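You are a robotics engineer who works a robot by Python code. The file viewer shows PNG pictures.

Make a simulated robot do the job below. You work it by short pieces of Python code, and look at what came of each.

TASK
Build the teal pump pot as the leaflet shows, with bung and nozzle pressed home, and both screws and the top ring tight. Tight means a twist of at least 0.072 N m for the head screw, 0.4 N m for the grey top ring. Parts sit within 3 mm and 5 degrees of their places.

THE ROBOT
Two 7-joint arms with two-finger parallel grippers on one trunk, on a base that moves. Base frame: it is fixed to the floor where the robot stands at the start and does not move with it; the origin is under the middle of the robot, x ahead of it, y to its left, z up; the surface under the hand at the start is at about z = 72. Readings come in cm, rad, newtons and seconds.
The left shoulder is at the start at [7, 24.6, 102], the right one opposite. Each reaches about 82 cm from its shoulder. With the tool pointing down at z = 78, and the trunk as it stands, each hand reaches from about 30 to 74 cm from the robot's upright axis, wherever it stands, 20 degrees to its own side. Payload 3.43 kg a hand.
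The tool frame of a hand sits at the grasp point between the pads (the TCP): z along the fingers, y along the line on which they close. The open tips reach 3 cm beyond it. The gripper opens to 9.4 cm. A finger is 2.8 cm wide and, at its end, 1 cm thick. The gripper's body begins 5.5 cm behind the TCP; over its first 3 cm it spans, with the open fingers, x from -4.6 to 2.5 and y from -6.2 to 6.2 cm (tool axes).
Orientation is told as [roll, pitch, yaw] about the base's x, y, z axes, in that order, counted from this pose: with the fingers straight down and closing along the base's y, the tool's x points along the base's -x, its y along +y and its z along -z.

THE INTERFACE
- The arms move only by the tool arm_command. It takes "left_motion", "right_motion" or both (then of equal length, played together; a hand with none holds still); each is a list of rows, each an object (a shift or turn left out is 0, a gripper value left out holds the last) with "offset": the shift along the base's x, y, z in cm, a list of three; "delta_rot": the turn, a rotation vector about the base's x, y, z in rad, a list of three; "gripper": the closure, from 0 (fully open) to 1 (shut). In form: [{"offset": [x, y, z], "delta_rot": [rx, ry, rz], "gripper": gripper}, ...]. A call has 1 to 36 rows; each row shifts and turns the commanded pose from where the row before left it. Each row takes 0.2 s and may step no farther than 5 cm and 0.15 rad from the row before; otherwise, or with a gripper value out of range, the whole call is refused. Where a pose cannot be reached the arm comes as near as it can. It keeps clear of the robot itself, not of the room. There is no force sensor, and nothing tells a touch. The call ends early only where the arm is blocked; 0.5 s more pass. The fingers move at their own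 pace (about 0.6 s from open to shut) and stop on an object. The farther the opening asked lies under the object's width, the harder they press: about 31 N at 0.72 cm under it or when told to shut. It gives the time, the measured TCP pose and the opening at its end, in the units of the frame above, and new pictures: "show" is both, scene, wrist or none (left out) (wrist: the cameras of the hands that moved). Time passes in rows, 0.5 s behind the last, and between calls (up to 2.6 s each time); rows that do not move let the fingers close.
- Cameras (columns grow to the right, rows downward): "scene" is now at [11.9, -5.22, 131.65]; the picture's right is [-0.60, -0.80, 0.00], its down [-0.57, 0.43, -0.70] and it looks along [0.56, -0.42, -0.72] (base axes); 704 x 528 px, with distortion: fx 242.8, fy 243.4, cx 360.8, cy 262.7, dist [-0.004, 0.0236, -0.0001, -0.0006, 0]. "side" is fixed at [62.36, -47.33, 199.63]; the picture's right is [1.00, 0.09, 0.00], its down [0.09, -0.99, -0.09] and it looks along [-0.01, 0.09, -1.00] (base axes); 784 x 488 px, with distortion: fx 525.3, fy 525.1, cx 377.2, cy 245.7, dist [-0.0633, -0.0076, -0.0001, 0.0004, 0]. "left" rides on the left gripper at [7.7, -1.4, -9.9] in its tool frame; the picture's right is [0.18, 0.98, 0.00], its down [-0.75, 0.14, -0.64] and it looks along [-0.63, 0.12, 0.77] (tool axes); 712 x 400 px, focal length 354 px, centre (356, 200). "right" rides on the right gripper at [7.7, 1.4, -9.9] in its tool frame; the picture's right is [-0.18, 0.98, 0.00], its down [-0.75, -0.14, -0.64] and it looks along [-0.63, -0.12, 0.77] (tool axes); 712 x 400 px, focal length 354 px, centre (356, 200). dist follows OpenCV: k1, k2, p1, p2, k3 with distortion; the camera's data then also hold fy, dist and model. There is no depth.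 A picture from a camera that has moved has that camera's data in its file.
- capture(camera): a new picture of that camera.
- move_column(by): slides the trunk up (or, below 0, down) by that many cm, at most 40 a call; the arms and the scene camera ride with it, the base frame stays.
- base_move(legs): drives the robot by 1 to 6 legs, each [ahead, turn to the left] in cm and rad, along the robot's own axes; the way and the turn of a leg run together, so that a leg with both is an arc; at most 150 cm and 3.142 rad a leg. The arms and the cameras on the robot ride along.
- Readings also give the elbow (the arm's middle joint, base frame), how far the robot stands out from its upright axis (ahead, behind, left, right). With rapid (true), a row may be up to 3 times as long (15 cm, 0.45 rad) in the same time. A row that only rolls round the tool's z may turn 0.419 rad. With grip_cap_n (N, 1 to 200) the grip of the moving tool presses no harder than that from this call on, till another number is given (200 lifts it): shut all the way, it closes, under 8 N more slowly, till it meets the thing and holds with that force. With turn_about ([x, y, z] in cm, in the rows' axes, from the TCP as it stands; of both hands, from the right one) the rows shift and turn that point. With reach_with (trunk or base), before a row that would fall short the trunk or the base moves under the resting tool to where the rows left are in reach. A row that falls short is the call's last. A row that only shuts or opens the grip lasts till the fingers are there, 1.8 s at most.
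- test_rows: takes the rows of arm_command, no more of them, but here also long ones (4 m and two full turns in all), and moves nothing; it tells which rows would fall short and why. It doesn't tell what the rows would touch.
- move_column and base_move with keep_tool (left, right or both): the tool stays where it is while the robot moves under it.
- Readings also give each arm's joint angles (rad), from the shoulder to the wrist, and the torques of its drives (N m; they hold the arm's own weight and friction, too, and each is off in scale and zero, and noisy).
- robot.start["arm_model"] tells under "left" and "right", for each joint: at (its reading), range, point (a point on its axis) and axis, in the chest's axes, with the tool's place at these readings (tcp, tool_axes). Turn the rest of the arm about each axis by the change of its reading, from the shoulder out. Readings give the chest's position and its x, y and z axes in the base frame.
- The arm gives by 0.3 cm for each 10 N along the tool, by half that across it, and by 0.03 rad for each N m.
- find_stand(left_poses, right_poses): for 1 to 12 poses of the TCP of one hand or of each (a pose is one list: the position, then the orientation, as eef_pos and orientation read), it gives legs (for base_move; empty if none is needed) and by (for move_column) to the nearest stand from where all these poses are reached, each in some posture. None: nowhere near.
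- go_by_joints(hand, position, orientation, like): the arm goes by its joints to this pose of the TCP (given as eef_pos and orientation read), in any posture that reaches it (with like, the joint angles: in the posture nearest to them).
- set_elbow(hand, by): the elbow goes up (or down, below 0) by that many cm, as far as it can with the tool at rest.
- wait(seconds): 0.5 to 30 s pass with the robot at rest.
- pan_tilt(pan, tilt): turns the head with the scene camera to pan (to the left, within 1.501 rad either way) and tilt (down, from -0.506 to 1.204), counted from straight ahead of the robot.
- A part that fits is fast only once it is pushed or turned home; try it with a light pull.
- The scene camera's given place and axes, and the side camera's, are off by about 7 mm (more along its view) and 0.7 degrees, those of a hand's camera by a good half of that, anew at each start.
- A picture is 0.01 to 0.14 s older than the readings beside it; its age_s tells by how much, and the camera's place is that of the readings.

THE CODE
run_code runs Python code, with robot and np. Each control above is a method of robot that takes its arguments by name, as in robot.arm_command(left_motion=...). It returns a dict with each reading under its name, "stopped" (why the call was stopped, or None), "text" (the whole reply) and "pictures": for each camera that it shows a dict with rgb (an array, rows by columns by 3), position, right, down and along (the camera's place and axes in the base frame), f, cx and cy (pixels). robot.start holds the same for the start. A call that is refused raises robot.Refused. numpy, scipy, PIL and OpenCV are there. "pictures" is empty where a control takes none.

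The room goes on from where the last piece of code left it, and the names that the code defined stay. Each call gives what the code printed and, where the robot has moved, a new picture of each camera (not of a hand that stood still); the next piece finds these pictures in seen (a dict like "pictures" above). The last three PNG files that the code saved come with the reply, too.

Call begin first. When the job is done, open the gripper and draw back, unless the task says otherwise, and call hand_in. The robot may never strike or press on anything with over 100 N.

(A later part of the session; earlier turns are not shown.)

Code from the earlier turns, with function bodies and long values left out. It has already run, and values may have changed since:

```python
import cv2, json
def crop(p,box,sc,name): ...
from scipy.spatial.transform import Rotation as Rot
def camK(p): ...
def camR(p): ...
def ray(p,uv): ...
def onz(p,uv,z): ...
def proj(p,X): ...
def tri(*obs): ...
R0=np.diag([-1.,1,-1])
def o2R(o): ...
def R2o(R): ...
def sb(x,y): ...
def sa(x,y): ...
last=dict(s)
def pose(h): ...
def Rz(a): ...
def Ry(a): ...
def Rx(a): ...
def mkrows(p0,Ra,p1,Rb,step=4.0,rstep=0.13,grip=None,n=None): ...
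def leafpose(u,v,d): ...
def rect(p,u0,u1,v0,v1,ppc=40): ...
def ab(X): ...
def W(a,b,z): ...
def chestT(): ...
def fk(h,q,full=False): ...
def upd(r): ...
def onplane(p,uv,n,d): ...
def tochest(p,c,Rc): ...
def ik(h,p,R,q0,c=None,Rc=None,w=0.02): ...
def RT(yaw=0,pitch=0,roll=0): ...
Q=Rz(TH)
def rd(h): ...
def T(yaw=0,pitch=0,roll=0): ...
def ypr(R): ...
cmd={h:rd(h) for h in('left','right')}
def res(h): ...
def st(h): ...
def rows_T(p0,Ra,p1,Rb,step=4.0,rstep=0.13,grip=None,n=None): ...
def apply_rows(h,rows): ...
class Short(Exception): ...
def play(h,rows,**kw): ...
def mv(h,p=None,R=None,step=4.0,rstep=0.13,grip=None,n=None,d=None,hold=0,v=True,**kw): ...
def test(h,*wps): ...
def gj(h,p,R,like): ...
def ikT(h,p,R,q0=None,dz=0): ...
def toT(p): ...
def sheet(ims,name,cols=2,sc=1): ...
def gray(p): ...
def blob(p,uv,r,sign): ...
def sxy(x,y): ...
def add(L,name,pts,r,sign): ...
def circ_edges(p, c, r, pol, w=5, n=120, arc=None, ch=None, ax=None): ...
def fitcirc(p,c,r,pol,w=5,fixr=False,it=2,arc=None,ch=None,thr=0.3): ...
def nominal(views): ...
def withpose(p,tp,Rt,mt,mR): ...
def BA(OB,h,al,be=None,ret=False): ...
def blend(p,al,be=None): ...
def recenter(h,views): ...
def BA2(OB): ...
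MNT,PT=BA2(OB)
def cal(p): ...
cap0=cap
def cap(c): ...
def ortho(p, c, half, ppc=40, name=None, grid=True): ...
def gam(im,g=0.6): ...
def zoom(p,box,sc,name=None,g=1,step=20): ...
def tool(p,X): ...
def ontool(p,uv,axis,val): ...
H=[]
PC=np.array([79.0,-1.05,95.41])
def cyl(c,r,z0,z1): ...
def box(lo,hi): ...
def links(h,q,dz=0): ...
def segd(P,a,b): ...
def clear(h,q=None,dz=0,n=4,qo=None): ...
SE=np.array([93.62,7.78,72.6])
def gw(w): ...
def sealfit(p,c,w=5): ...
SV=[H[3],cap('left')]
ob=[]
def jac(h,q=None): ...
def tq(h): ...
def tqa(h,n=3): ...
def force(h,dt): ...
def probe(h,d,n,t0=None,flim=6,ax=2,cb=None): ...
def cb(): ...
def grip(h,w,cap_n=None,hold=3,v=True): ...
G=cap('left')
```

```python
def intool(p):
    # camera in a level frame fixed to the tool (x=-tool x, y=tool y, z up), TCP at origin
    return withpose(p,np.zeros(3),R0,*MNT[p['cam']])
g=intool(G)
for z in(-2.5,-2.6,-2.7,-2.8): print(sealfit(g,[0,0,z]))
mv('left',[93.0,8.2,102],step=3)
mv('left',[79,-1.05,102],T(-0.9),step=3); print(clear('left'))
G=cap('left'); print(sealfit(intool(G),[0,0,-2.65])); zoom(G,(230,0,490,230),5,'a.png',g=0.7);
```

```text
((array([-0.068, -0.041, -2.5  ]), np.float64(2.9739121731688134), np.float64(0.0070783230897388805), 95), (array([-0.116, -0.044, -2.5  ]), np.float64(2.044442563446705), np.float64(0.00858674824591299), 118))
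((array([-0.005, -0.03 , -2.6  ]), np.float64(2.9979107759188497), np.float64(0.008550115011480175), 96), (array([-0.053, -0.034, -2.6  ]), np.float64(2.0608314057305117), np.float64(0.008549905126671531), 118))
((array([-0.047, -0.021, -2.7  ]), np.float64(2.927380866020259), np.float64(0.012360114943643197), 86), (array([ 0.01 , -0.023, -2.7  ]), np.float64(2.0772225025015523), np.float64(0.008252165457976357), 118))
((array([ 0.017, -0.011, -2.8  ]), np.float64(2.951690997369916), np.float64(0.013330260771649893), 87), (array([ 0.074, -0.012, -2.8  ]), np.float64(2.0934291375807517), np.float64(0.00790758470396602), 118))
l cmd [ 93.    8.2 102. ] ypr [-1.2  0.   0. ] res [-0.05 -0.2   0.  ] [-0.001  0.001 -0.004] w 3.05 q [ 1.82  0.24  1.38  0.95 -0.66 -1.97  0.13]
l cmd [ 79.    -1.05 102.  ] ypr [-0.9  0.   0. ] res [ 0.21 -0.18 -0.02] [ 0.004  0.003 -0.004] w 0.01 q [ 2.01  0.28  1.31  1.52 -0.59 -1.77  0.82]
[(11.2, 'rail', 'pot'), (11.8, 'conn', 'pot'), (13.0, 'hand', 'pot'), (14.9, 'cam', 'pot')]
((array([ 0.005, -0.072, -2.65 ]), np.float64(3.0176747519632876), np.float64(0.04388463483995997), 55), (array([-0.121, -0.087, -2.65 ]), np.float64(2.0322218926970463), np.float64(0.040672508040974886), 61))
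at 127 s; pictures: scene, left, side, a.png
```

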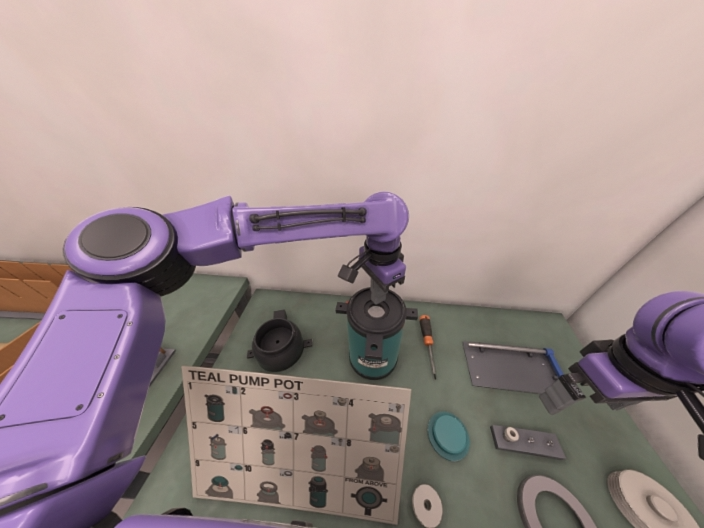

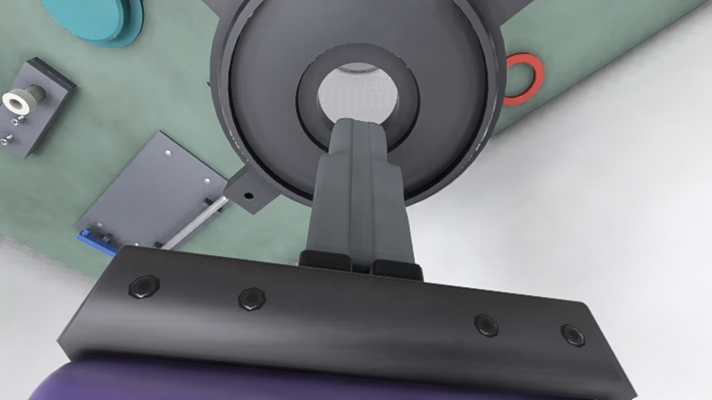

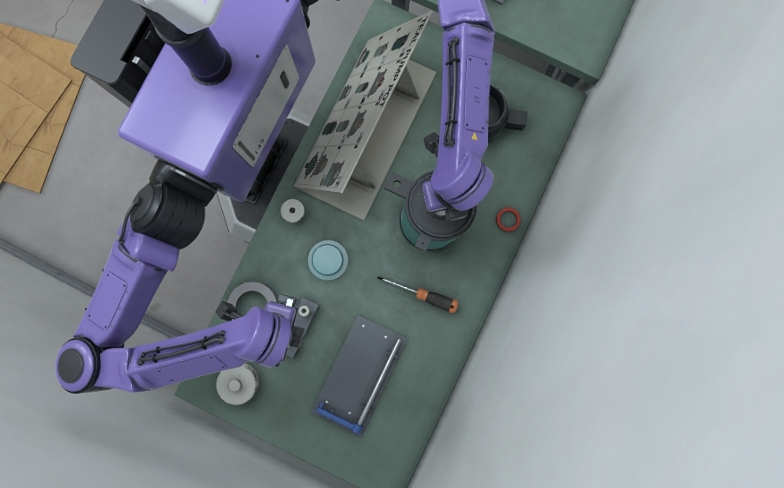

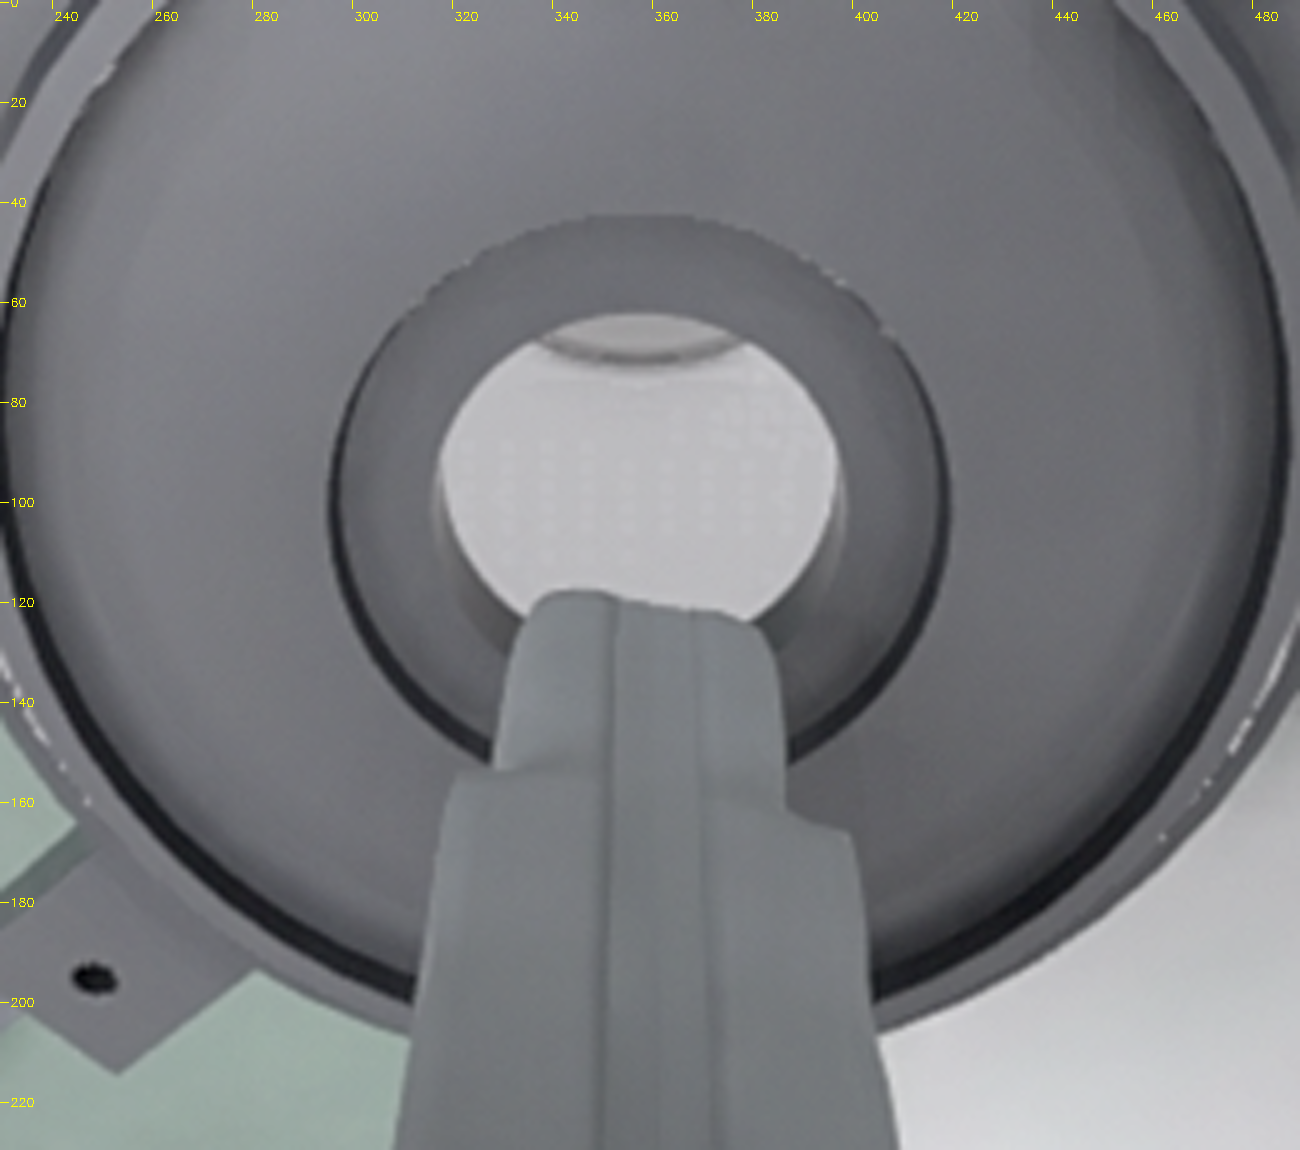

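```python
print(onz(G,(521,79),72.6))
mv('left',[86,12,106],T(-0.9),grip=gw(4))
p=cap('left'); c0=onz(G,(521,79),72.6); print(sealfit(p,c0))
def lookpose(h,target,az,el,dist,roll=0,pix=(356,90)):
    # camera looks at target along azimuth az (table frame), elevation el (down positive); target at pixel pix; roll 0 = camera under the tool
    d=np.array([np.cos(az)*np.cos(el),np.sin(az)*np.cos(el),-np.sin(el)])
    mt,mR=MNT[h]; v=mR@np.array([(pix[0]-356)/354.3,(pix[1]-200)/354.3,1]); v/=np.linalg.norm(v)
    ytool=np.array([0,1.,0]); ytool-=v*(v@ytool); ytool/=np.linalg.norm(ytool)
    A=np.stack([v,ytool,np.cross(v,ytool)],1)
    yw=np.array([-np.sin(az),np.cos(az),0]); yw=Rot.from_rotvec(d*roll).apply(yw)
    B=np.stack([d,yw,np.cross(d,yw)],1); R=B@A.T
    return np.array(target)-d*dist-R@mt,R
mv('left',[74,-2,112],T(-1.57))
pp,RR=lookpose('right',[74,-2,109.5],1.3,0.25,23); print(pp,ypr(RR)); q,e,el=ikT('right',pp,RR); print(q,e,el,clear('right',q)); print(test('right',(pp,RR)))
```

```text
[96.451  8.201 72.6  ]
l cmd [ 86.  12. 106.] ypr [-0.9  0.   0. ] res [ 0.2  -0.18  0.1 ] [ 0.     0.004 -0.004] w 3.99 q [ 2.02  0.51  1.3   1.39 -0.54 -1.96  0.57]
((array([96.284,  7.588, 72.6  ]), np.float64(2.9185538622693743), np.float64(0.015433405361024999), 120), (array([96.273,  7.589, 72.6  ]), np.float64(2.071221269573559), np.float64(0.017194885731412368), 120))
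l cmd [ 74.  -2. 112.] ypr [-1.57  0.    0.  ] res [ 0.23 -0.04  0.09] [ 0.002 -0.    -0.002] w 3.99 q [ 2.12  0.3   1.49  1.57 -0.37 -2.04  0.38]
[ 72.243 -11.166 115.103] [ 1.339 -0.93   0.026]
[ 1.893  1.186  1.679  2.152 -0.584 -1.133 -0.093] 6.770172992822966e-05 [ 49.988 -51.831 116.689] [(4.1, 'fing', 'o_conn'), (5.0, 'fing', 'o_fing'), (5.5, 'fing', 'o_rail'), (6.4, 'fing', 'o_hand')]
every row is in reach
at 130 s; pictures: scene, left, side
```

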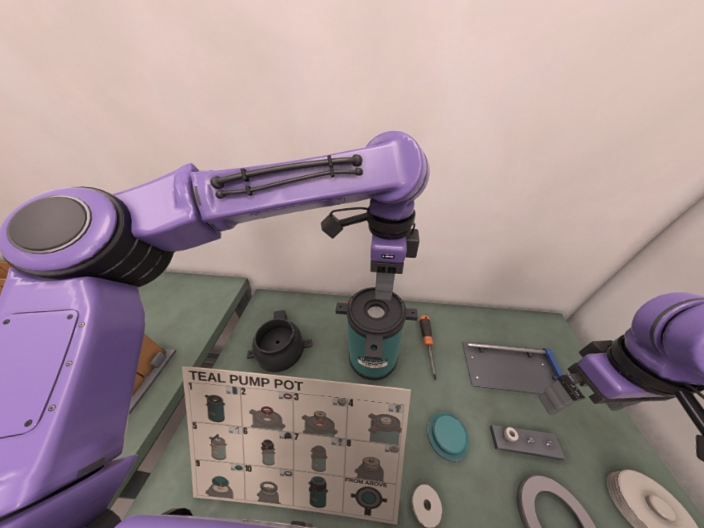

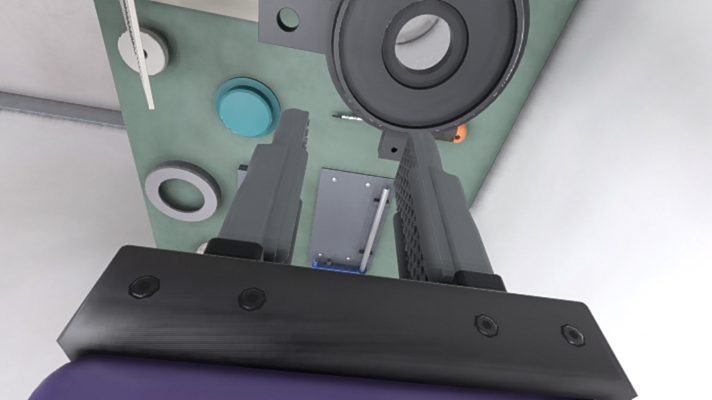

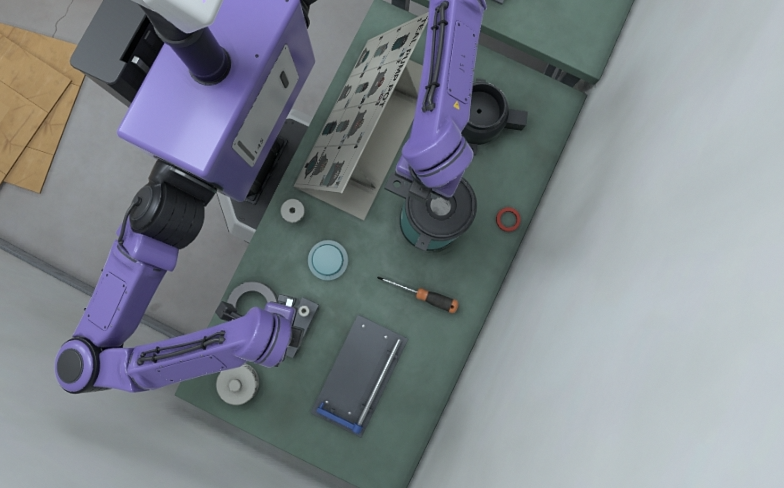

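```python
def el(h): return np.round(ab(last[h+'_elbow']),1)
mv('right',[68,-30,110],T(0.8,-0.4)); print(el('right'))
pp,RR=lookpose('right',[74,-2,109.5],1.57,0.1,22)
mv('right',pp+[0,-8,0],RR); print(el('right'),clear('right')); mv('right',pp,RR); print(el('right'),clear('right'))
a=cap('right'); mv('left',R=T(0)); b=cap('right')
sheet([zoom(a,(270,0,440,180),4.5),zoom(b,(270,0,440,180),4.5)],'a.png')
```

```text
r cmd [ 68. -30. 110.] ypr [ 0.8 -0.4 -0. ] res [ 0.03 -0.11  0.05] [-0.004  0.006  0.001] w 9.42 q [ 2.45  1.58  1.24  2.29 -0.56 -1.92  0.62]
[ 39.6 -55.1 113.2]
r cmd [ 74.75 -19.04 113.55] ypr [ 1.62  -1.08   0.013] res [-0.05  0.03 -0.04] [0.002 0.001 0.001] w 9.42 q [ 2.16  1.26  1.21  1.9   0.   -1.37 -0.77]
[ 47.5 -52.8 117.3] [(10.8, 'fing', 'o_conn'), (11.3, 'upper', 'rwall'), (12.5, 'fore', 'rwall'), (12.6, 'fing', 'o_fing')]
r cmd [ 74.75 -11.04 113.55] ypr [ 1.62  -1.08   0.013] res [-0.18  0.15 -0.1 ] [ 0.001  0.002 -0.001] w 9.42 q [ 2.15  1.09  1.21  1.96 -0.06 -1.11 -0.78]
[ 51.4 -50.4 119.6] [(4.6, 'fing', 'o_fing'), (5.0, 'fing', 'o_conn'), (6.3, 'fing', 'o_rail'), (7.1, 'conn', 'o_conn')]
l cmd [ 74.  -2. 112.] ypr [0. 0. 0.] res [ 0.16 -0.18  0.03] [-0.001  0.005 -0.004] w 3.99 q [ 2.45  0.2   1.1   1.56 -0.17 -1.72  1.6 ]
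at 139 s; pictures: scene, right, left, side, a.png
```

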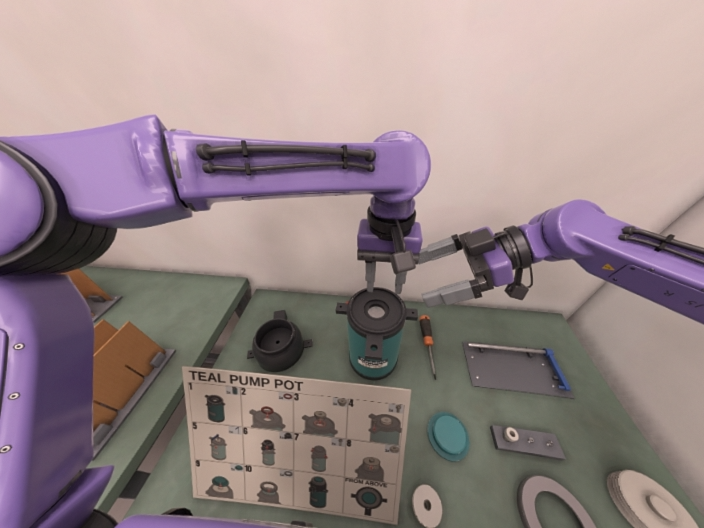

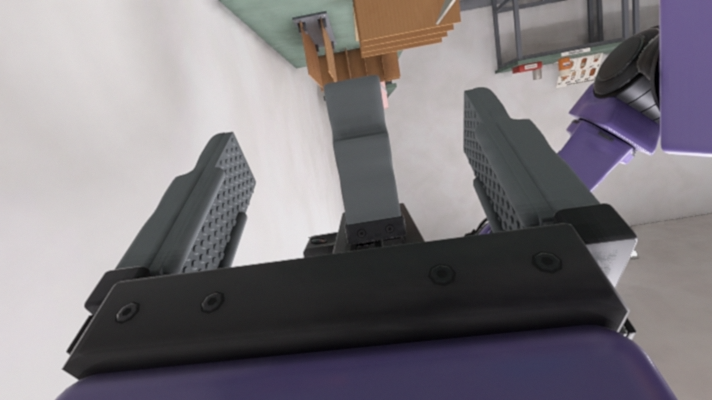

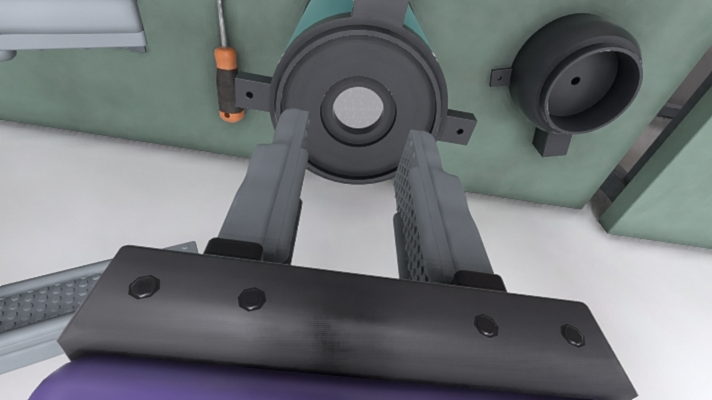

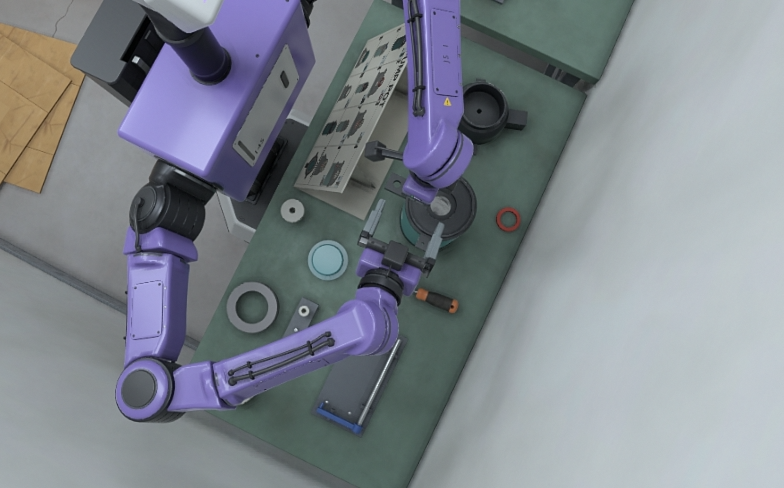

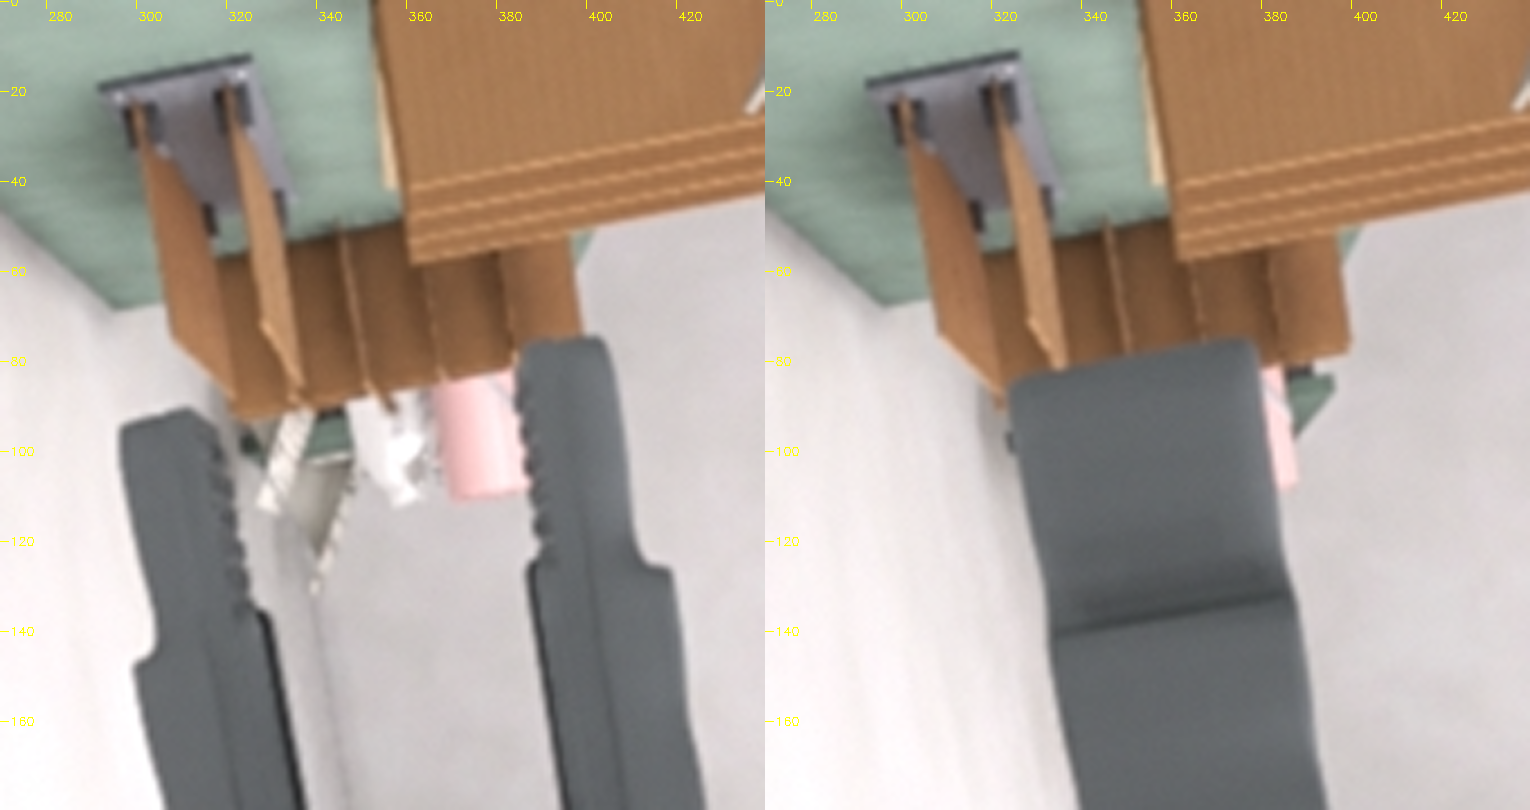

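```python
mv('right',[72,-28,113],RR,v=False); mv('right',[64,-30,104],T(0.3))
SE=np.array([96.28,7.59,72.6]); Rs=T(-1.7)
mv('left',[86,14,108],Rs,grip=gw(3.0),v=False)
P=SE-2.24*Rs[:,1]
for z in(100,90,82,77.5):
    mv('left',[P[0],P[1],z],Rs,step=3); print(clear('left'),el('left'))
    if z<85: p=cap('left'); print(sealfit(p,SE))
```

```text
r cmd [ 64. -30. 104.] ypr [ 0.3 -0.   0. ] res [ 0.06  0.02 -0.02] [-0.003  0.003 -0.006] w 9.42 q [ 2.28  1.46  1.25  2.38 -0.45 -2.22  1.43]
l cmd [ 94.06   7.88 100.  ] ypr [-1.7  0.   0. ] res [ 0.04  0.08 -0.16] [ 0.003  0.004 -0.002] w 3.07 q [ 1.74  0.19  1.46  0.85 -0.73 -1.99 -0.39]
[(0.4, 'rail', 'wall'), (1.1, 'wrist', 'wall'), (2.3, 'fore', 'wall'), (3.1, 'hand', 'wall')] [ 65.9  25.5 116.4]
l cmd [94.06  7.88 90.  ] ypr [-1.7  0.   0. ] res [ 0.01 -0.25 -0.13] [ 0.002  0.003 -0.002] w 3.07 q [ 1.6   0.2   1.4   0.88 -0.9  -1.77 -0.48]
[(0.7, 'rail', 'wall'), (1.4, 'wrist', 'wall'), (2.6, 'fore', 'wall'), (3.4, 'hand', 'wall')] [ 66.3  26.3 112.1]
l cmd [94.06  7.88 82.  ] ypr [-1.7  0.   0. ] res [-0.06 -0.17 -0.09] [ 0.002  0.003 -0.002] w 3.07 q [ 1.48  0.16  1.36  0.8  -1.   -1.61 -0.58]
[(0.6, 'rail', 'wall'), (1.4, 'wrist', 'wall'), (2.6, 'fore', 'wall'), (3.4, 'hand', 'wall')] [ 66.2  25.1 108.3]
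((array([96.225,  7.702, 72.6  ]), np.float64(2.9377634016360052), np.float64(0.013559856571843998), 111), (array([96.234,  7.699, 72.6  ]), np.float64(2.0554014559523517), np.float64(0.006438100923732648), 120))
l cmd [94.06  7.88 77.5 ] ypr [-1.7  0.   0. ] res [ 0.04 -0.23 -0.13] [ 0.002  0.003 -0.002] w 3.07 q [ 1.4   0.1   1.32  0.69 -1.03 -1.52 -0.66]
[(0.7, 'rail', 'wall'), (1.4, 'wrist', 'wall'), (2.5, 'fore', 'pot'), (2.6, 'fore', 'wall')] [ 66.   23.1 105.7]
((array([96.228,  7.639, 72.6  ]), np.float64(2.966166193514371), np.float64(0.008873132333413913), 100), (array([96.241,  7.647, 72.6  ]), np.float64(2.060695467453447), np.float64(0.008466482534512876), 98))
at 152 s; pictures: scene, right, left, side
```

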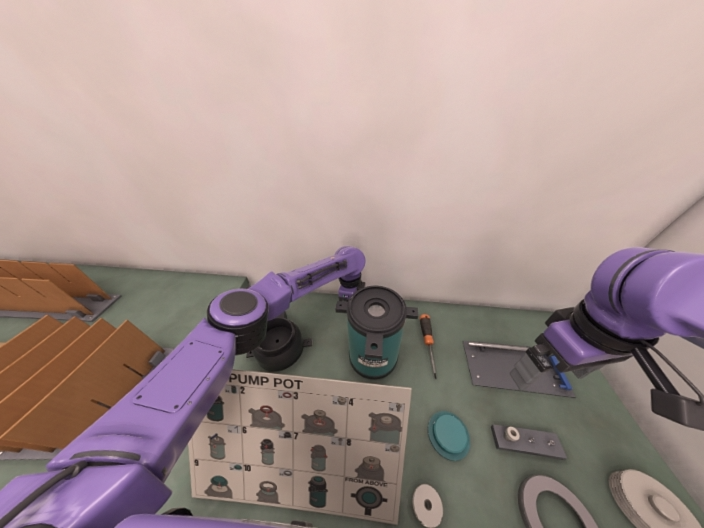

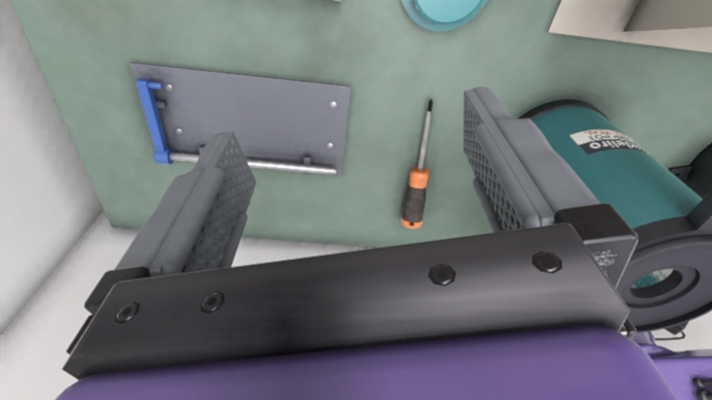

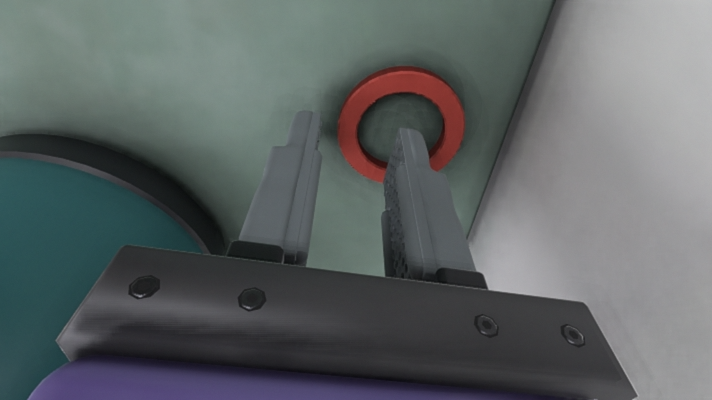

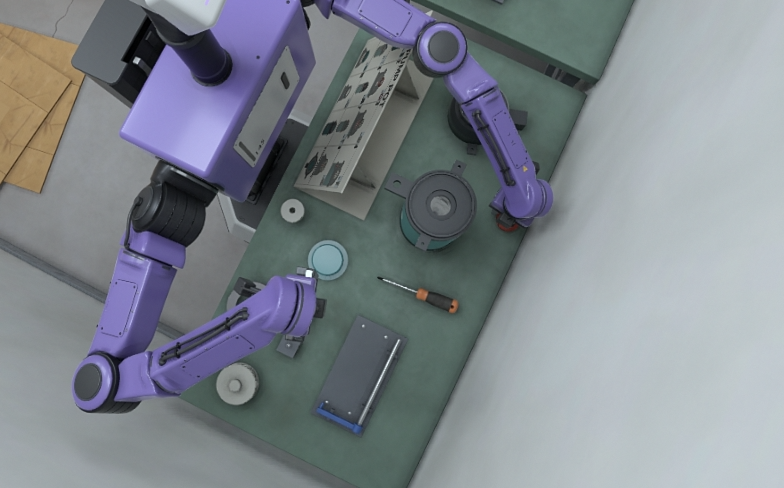

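```python
print(last['chest position'])
mv('left',[94.0,8.05,76.0],step=1)
probe('left',[0,0,-0.25],5,flim=2)
grip('left',0,12,hold=6)
a=cap('left')
mv('left',d=[-0.5,0,1.5],step=0.5); b=cap('left')
mv('left',d=[-0.5,0,0.],hold=10); c=cap('left')
for p in(a,b,c): print(sealfit(intool(p),[0,2.25,-2.4]))
sheet([zoom(p,(310,70,490,230),3) for p in(a,b,c)],'a.png',3)
```

```text
[27.84, -12.04, 111.49]
l cmd [94.    8.05 76.  ] ypr [-1.7  0.   0. ] res [ 0.13 -0.06 -0.09] [ 0.004  0.    -0.001] w 3.07 q [ 1.38  0.08  1.31  0.64 -1.03 -1.49 -0.7 ]
[94.    8.05 75.75] res [ 0.21 -0.15 -0.02] F [ 0.2 -0.2 -0.3] [-0.3  -0.79  0.21 -1.18  0.02 -0.05 -0.1 ] 
[94.    8.05 75.5 ] res [ 0.18 -0.19 -0.06] F [-0.9 -0.3  0.3] [-0.33 -0.49  0.45 -0.26  0.18 -0.07 -0.07] 
[94.    8.05 75.25] res [ 0.21 -0.2  -0.08] F [ 0.1 -0.2 -1. ] [-0.6  -0.66 -0.26 -0.67  0.   -0.04 -0.09] 
[94.    8.05 75.  ] res [ 0.1  -0.27  0.08] F [ 0.3 -0.   0.3] [ 0.21  0.03  0.26 -0.6   0.07  0.03 -0.04] 
[94.    8.05 74.75] res [ 0.12 -0.27  0.32] F [-1.6 -0.8 -4. ] [-3.15 -1.26 -0.11 -0.26  0.24 -0.13 -0.09] 
l cmd [94.    8.05 74.75] ypr [-1.7  0.   0. ] res [-0.08 -0.29  0.3 ] [ 0.003 -0.001 -0.001] w 1.33 q [ 1.36  0.06  1.3   0.6  -1.04 -1.47 -0.72]
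l cmd [93.5   8.05 76.25] ypr [-1.7  0.   0. ] res [ 0.18 -0.44 -0.11] [ 0.003 -0.001 -0.001] w 1.33 q [ 1.4   0.11  1.29  0.71 -1.03 -1.48 -0.66]
l cmd [93.    8.05 76.25] ypr [-1.7  0.   0. ] res [ 0.13 -0.29 -0.08] [ 0.003 -0.001 -0.001] w 1.33 q [ 1.38  0.14  1.34  0.77 -1.09 -1.49 -0.63]
((array([-0.005,  2.191, -2.4  ]), np.float64(2.980161000737764), np.float64(0.010293596086727197), 78), (array([-0.031,  2.183, -2.4  ]), np.float64(2.07443901959607), np.float64(0.008497436326810437), 79))
((array([ 0.006,  2.197, -2.4  ]), np.float64(2.9886379762474085), np.float64(0.009946640619248992), 81), (array([-0.04 ,  2.191, -2.4  ]), np.float64(2.0644567517201398), np.float64(0.011265982238239047), 74))
((array([ 0.004,  2.2  , -2.4  ]), np.float64(2.987999590620192), np.float64(0.009097270921800682), 77), (array([-0.04 ,  2.192, -2.4  ]), np.float64(2.065170238867777), np.float64(0.010599978148493339), 74))
at 161 s; pictures: scene, left, side, a.png
```

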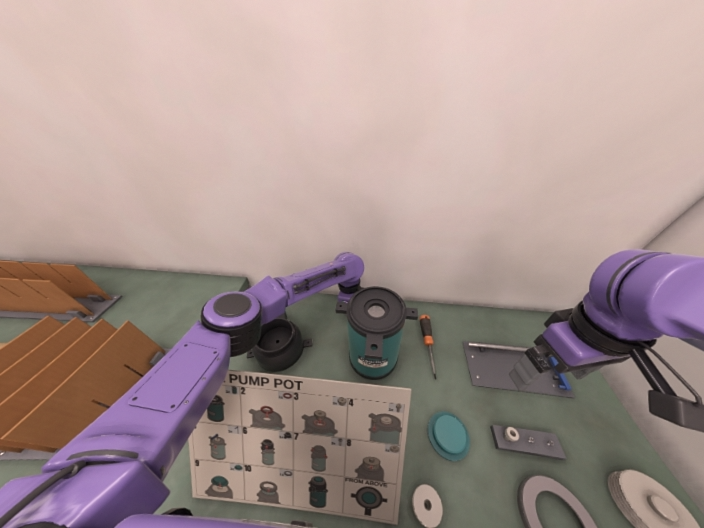

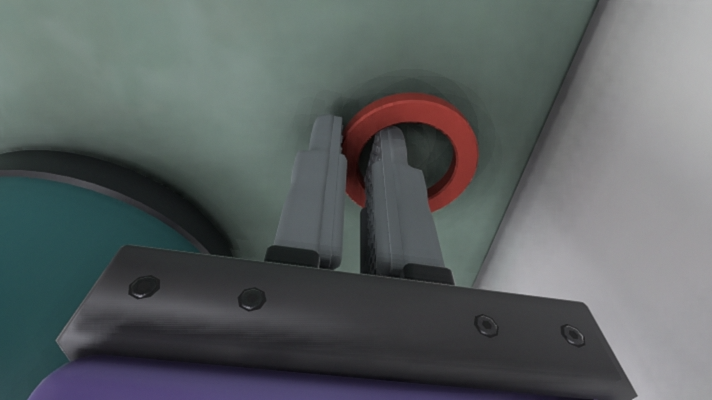

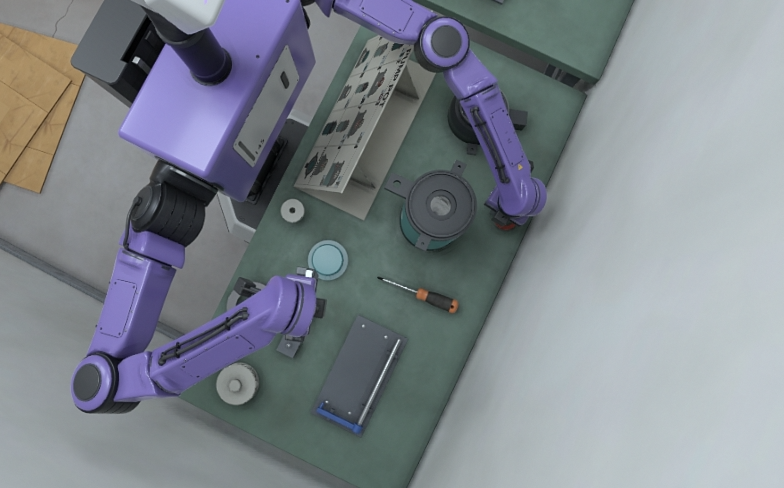

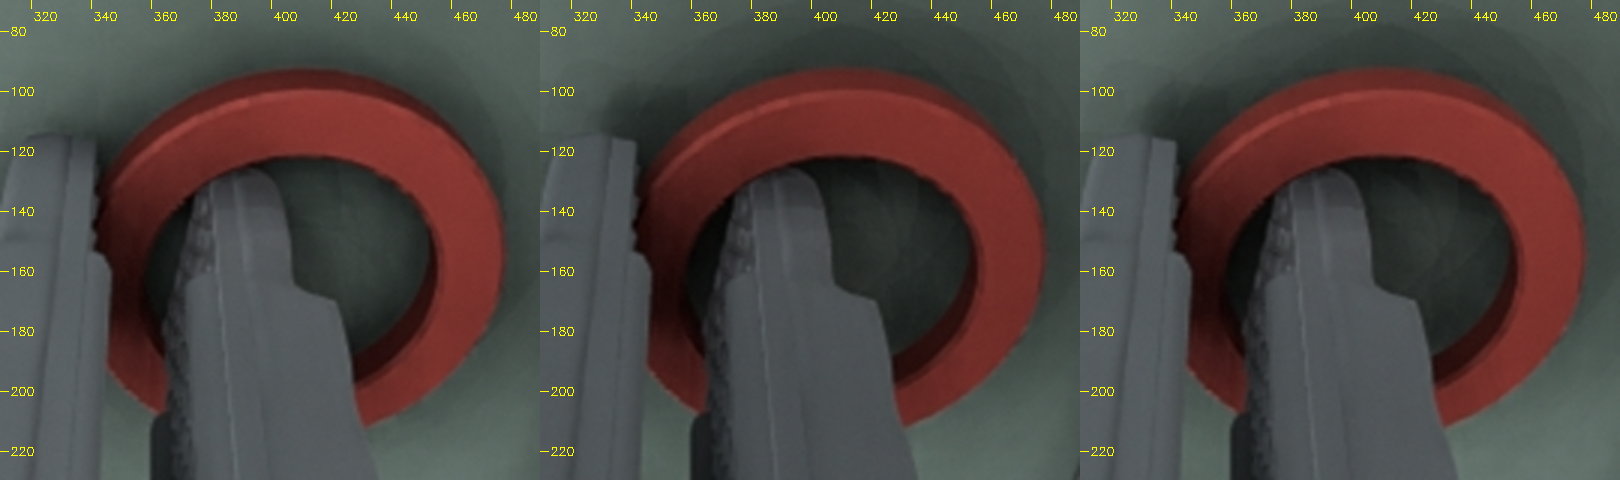

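```python
def smooth(h,p=None,R=None,speed=1.5,rspeed=0.08,d=None,v=True,**kw):
    p0,Ra=cmd[h]; p=p0 if p is None else np.array(p,float); R=Ra if R is None else R
    if d is not None:p=p+d
    rv=Rot.from_matrix(R@Ra.T).as_rotvec(); n=max(3,int(np.ceil(1.5*max(np.linalg.norm(p-p0)/speed,np.linalg.norm(rv)/rspeed))))
    t=np.linspace(0,1,n+1); ds=np.diff(3*t**2-2*t**3)
    r=play(h,[{'offset':(Q@(p-p0)*k).tolist(),'delta_rot':(Q@rv*k).tolist()} for k in ds],**kw)
    if v: st(h)
smooth('left',[92.5,8.5,102]); 
Rs=T(-1.57); P=PC-2.19*Rs[:,1]
smooth('left',[P[0],P[1],102],Rs)
G=cap('left'); print(sealfit(intool(G),[0,2.2,-2.4]))
print(fitcirc(G,PC,3.07,0,w=3,arc=(0.3,2.8)))
smooth('left',[P[0],P[1],99.6]); G2=cap('left')
def draw(p,circs,box,sc,g=0.7):
    im=zoom(p,box,sc,g=g); th=np.linspace(0,2*np.pi,60,endpoint=False)
    for c,r,col in circs:
        for u in proj(p,np.array(c)+r*np.c_[np.cos(th),np.sin(th),0*th]):
            cv2.circle(im,(int(round((u[0]-box[0]+.5)*sc-.5)),int(round((u[1]-box[1]+.5)*sc-.5))),1,col,-1)
    return im
sheet([draw(p,[(PC,3.07,(0,255,0))],(310,30,490,230),4.4) for p in(G,G2)],'a.png')
```

```text
l cmd [ 92.5   8.5 102. ] ypr [-1.7  0.   0. ] res [ 0.15 -0.18 -0.06] [ 0.003 -0.001 -0.001] w 1.33 q [ 1.83  0.26  1.39  0.97 -0.64 -1.98 -0.35]
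l cmd [ 76.81  -1.05 102.  ] ypr [-1.57  0.    0.  ] res [ 0.18 -0.31  0.14] [ 0.007 -0.002 -0.007] w 1.33 q [ 2.    0.31  1.35  1.61 -0.6  -1.8   0.22]
((array([-0.025,  2.211, -2.4  ]), np.float64(2.9695515739342664), np.float64(0.0047803237631727225), 56), (array([ 0.031,  2.221, -2.4  ]), np.float64(2.1430571014314643), np.float64(0.011707618185759827), 77))
(array([78.929, -0.864, 95.41 ]), np.float64(3.085601501319404), np.float64(0.003518983878116666), 58)
l cmd [76.81 -1.05 99.6 ] ypr [-1.57  0.    0.  ] res [ 0.19 -0.41 -0.01] [ 0.007 -0.    -0.007] w 1.33 q [ 1.96  0.31  1.35  1.63 -0.67 -1.76  0.22]
at 172 s; pictures: scene, left, side, a.png
```

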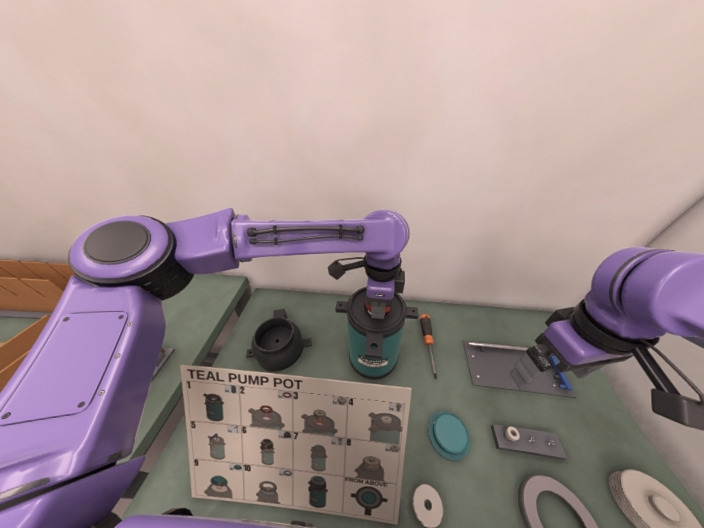

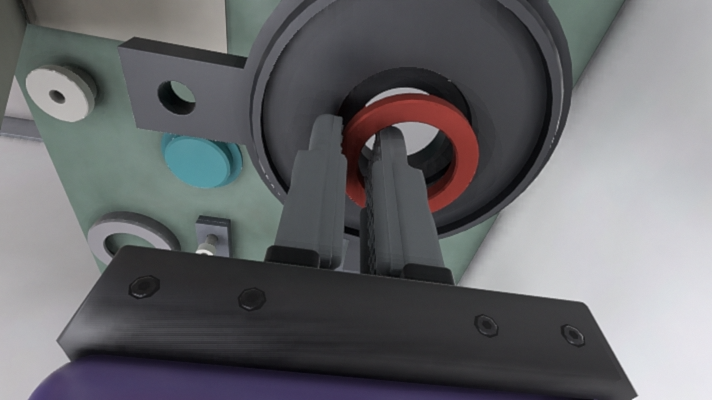

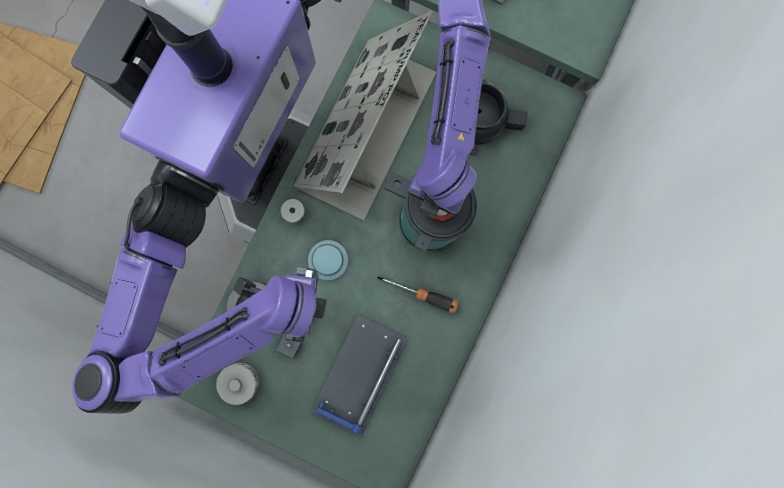

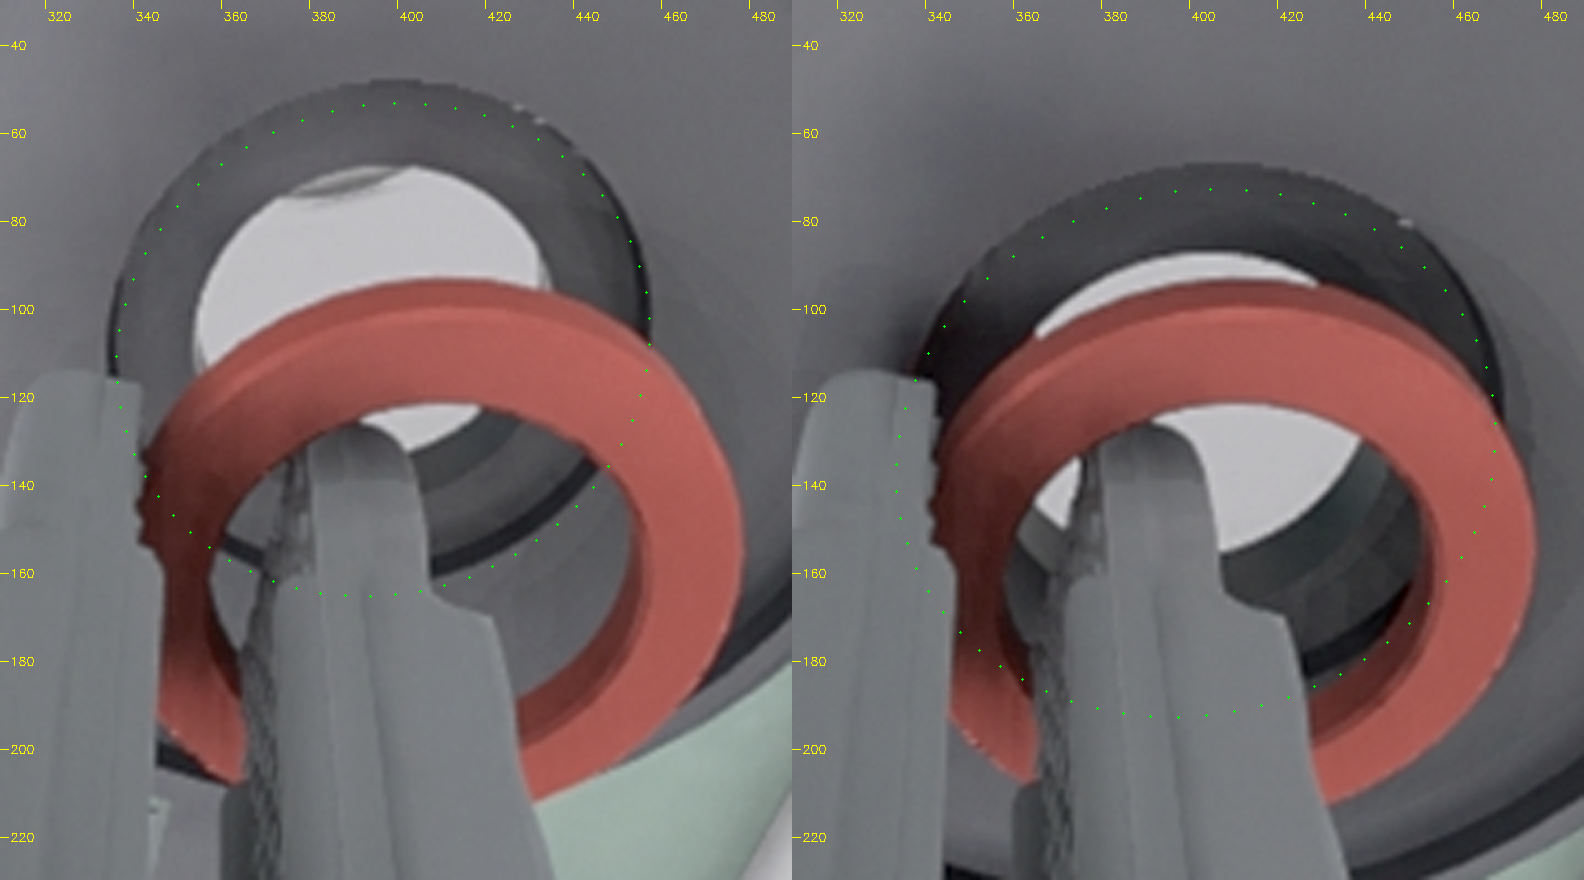

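```python
def cap(c,sync=0.5):
    q=cap0(c)
    if c not in cmd: return q
    m=blend(q,(.5,.5),(.55,.45)); p0,Ra=cmd[c]
    dp=m[0]-p0; rv=Rot.from_matrix(m[1]@Ra.T).as_rotvec()
    if sync:
        k=sync if np.linalg.norm(dp)<0.25 else 0.85
        cmd[c]=(p0+k*dp,Rot.from_rotvec(sync*rv).as_matrix()@Ra); q['cmd']=cmd[c]
    else: q['cmd']=m
    return cal(q)
def sealerr(p):
    c,r,e,n=fitcirc(p,PC,3.1,0,w=4,arc=(0.15,3.0),fixr=True); S=p['tp']+p['tR']@[0.01,2.195,2.4]
    print('recess',c,e,n,'seal',S,'tp',p['tp']); return (c-S)*[1,1,0]
p=cap('left'); d=sealerr(p); print(d)
mv('left',d=d+[0,0,-0.6],R=Rs); p=cap('left'); d=sealerr(p); print(d)
sheet([draw(p,[(PC,3.1,(0,255,0))],(310,30,490,230),5)],'a.png',1)
```

```text
recess [79.017 -0.932 95.41 ] 0.0060589789847980136 111 seal [79.162 -1.377 97.157] tp [76.964 -1.388 99.555]
[-0.145  0.445 -0.   ]
l cmd [76.8  -0.91 98.96] ypr [-1.57  0.    0.  ] res [ 0.03 -0.01  0.06] [-0.003 -0.001  0.   ] w 1.33 q [ 1.95  0.34  1.34  1.66 -0.69 -1.73  0.22]
recess [78.924 -1.025 95.41 ] 0.007778808048600538 83 seal [79.023 -0.928 96.63 ] tp [76.825 -0.932 99.027]
[-0.1   -0.097 -0.   ]
at 172 s; pictures: scene, left, side, a.png
```

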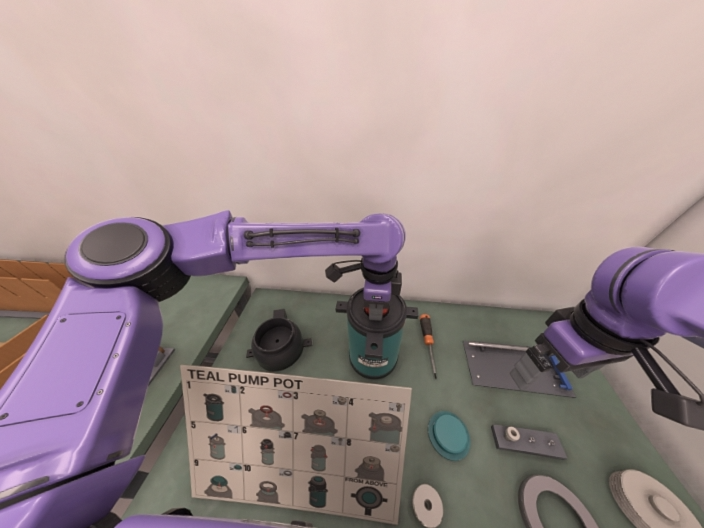

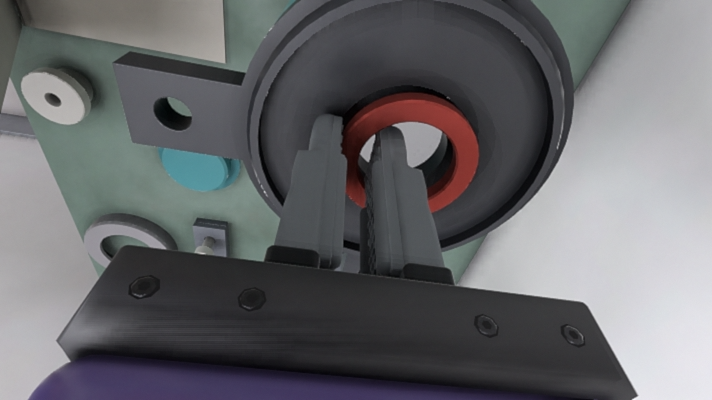

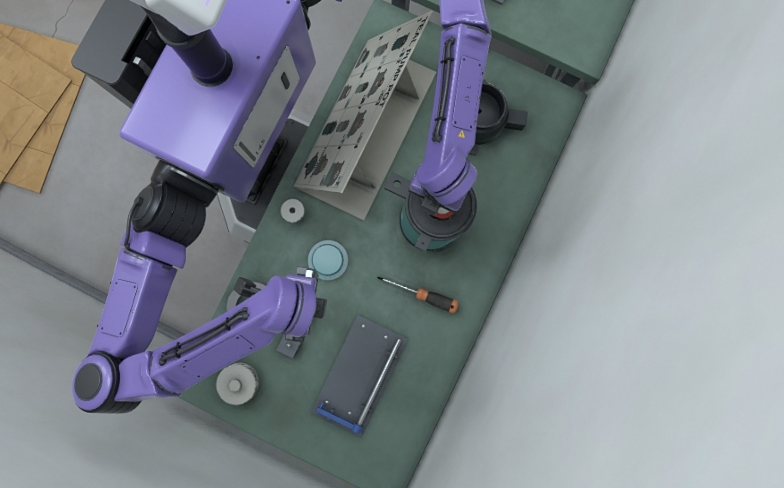

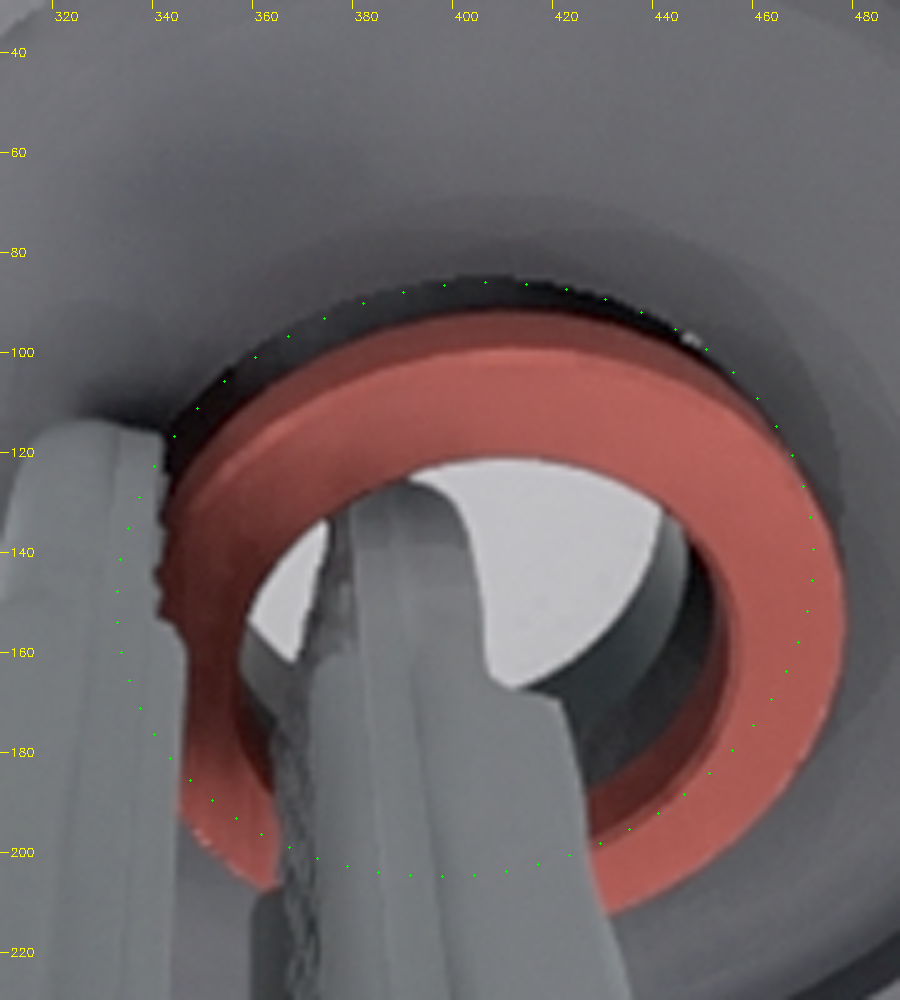

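```python
mv('left',d=[-0.08,-0.07,-0.15])
probe('left',[0,0,-0.15],6,flim=2)
a=cap('left',0)
grip('left',2.3,hold=3); b=cap('left',0)
mv('left',d=[0,0,3],step=1); mv('left',[PC[0],PC[1],102],grip=0); c=cap('left')
sheet([draw(p,[(PC,3.1,(0,255,0))],(280,30,490,230),2.5) for p in(a,b,c)],'a.png',3)
print(sealfit(c,PC+[0,0,0.25]))
zoom(c,(280,30,440,170),8,'b.png',g=0.7);
```

```text
l cmd [76.74 -0.99 98.85] ypr [-1.57  -0.002  0.001] res [0.   0.11 0.06] [-0.001 -0.     0.002] w 1.33 q [ 1.95  0.34  1.34  1.66 -0.7  -1.73  0.22]
[76.74 -0.99 98.7 ] res [ 0.04  0.13 -0.04] F [-0.  -0.8 -0.4] [-0.06 -0.57  0.17  0.47 -0.06  0.06 -0.1 ] 
[76.74 -0.99 98.55] res [ 0.12  0.16 -0.07] F [-0.9  0.2 -0.3] [ 0.12 -1.09 -0.38 -0.06  0.16 -0.14 -0.04] 
[76.74 -0.99 98.4 ] res [0.11 0.15 0.08] F [-1.8 -0.7 -2.6] [-0.81 -1.25 -0.99  1.11  0.33  0.16  0.01] 
l cmd [76.74 -0.99 98.4 ] ypr [-1.57  -0.002  0.001] res [-0.11  0.11  0.11] [0.002 0.002 0.001] w 2.33 q [ 1.94  0.33  1.33  1.66 -0.7  -1.72  0.22]
l cmd [ 76.74  -0.99 101.4 ] ypr [-1.57  -0.002  0.001] res [-0.2  -0.06 -0.1 ] [ 0.001 -0.     0.001] w 2.33 q [ 1.98  0.33  1.36  1.64 -0.63 -1.78  0.24]
l cmd [ 79.    -1.05 102.  ] ypr [-1.57  -0.002  0.001] res [-0.05  0.07 -0.06] [ 0.001  0.002 -0.001] w 9.35 q [ 1.98  0.3   1.35  1.54 -0.61 -1.81  0.18]
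((array([79.021, -1.016, 95.66 ]), np.float64(2.97022841476092), np.float64(0.004890561449819364), 120), (array([79.017, -0.972, 95.66 ]), np.float64(2.1037012398592885), np.float64(0.01329412699564747), 111))
at 177 s; pictures: scene, left, side, a.png, b.png
```

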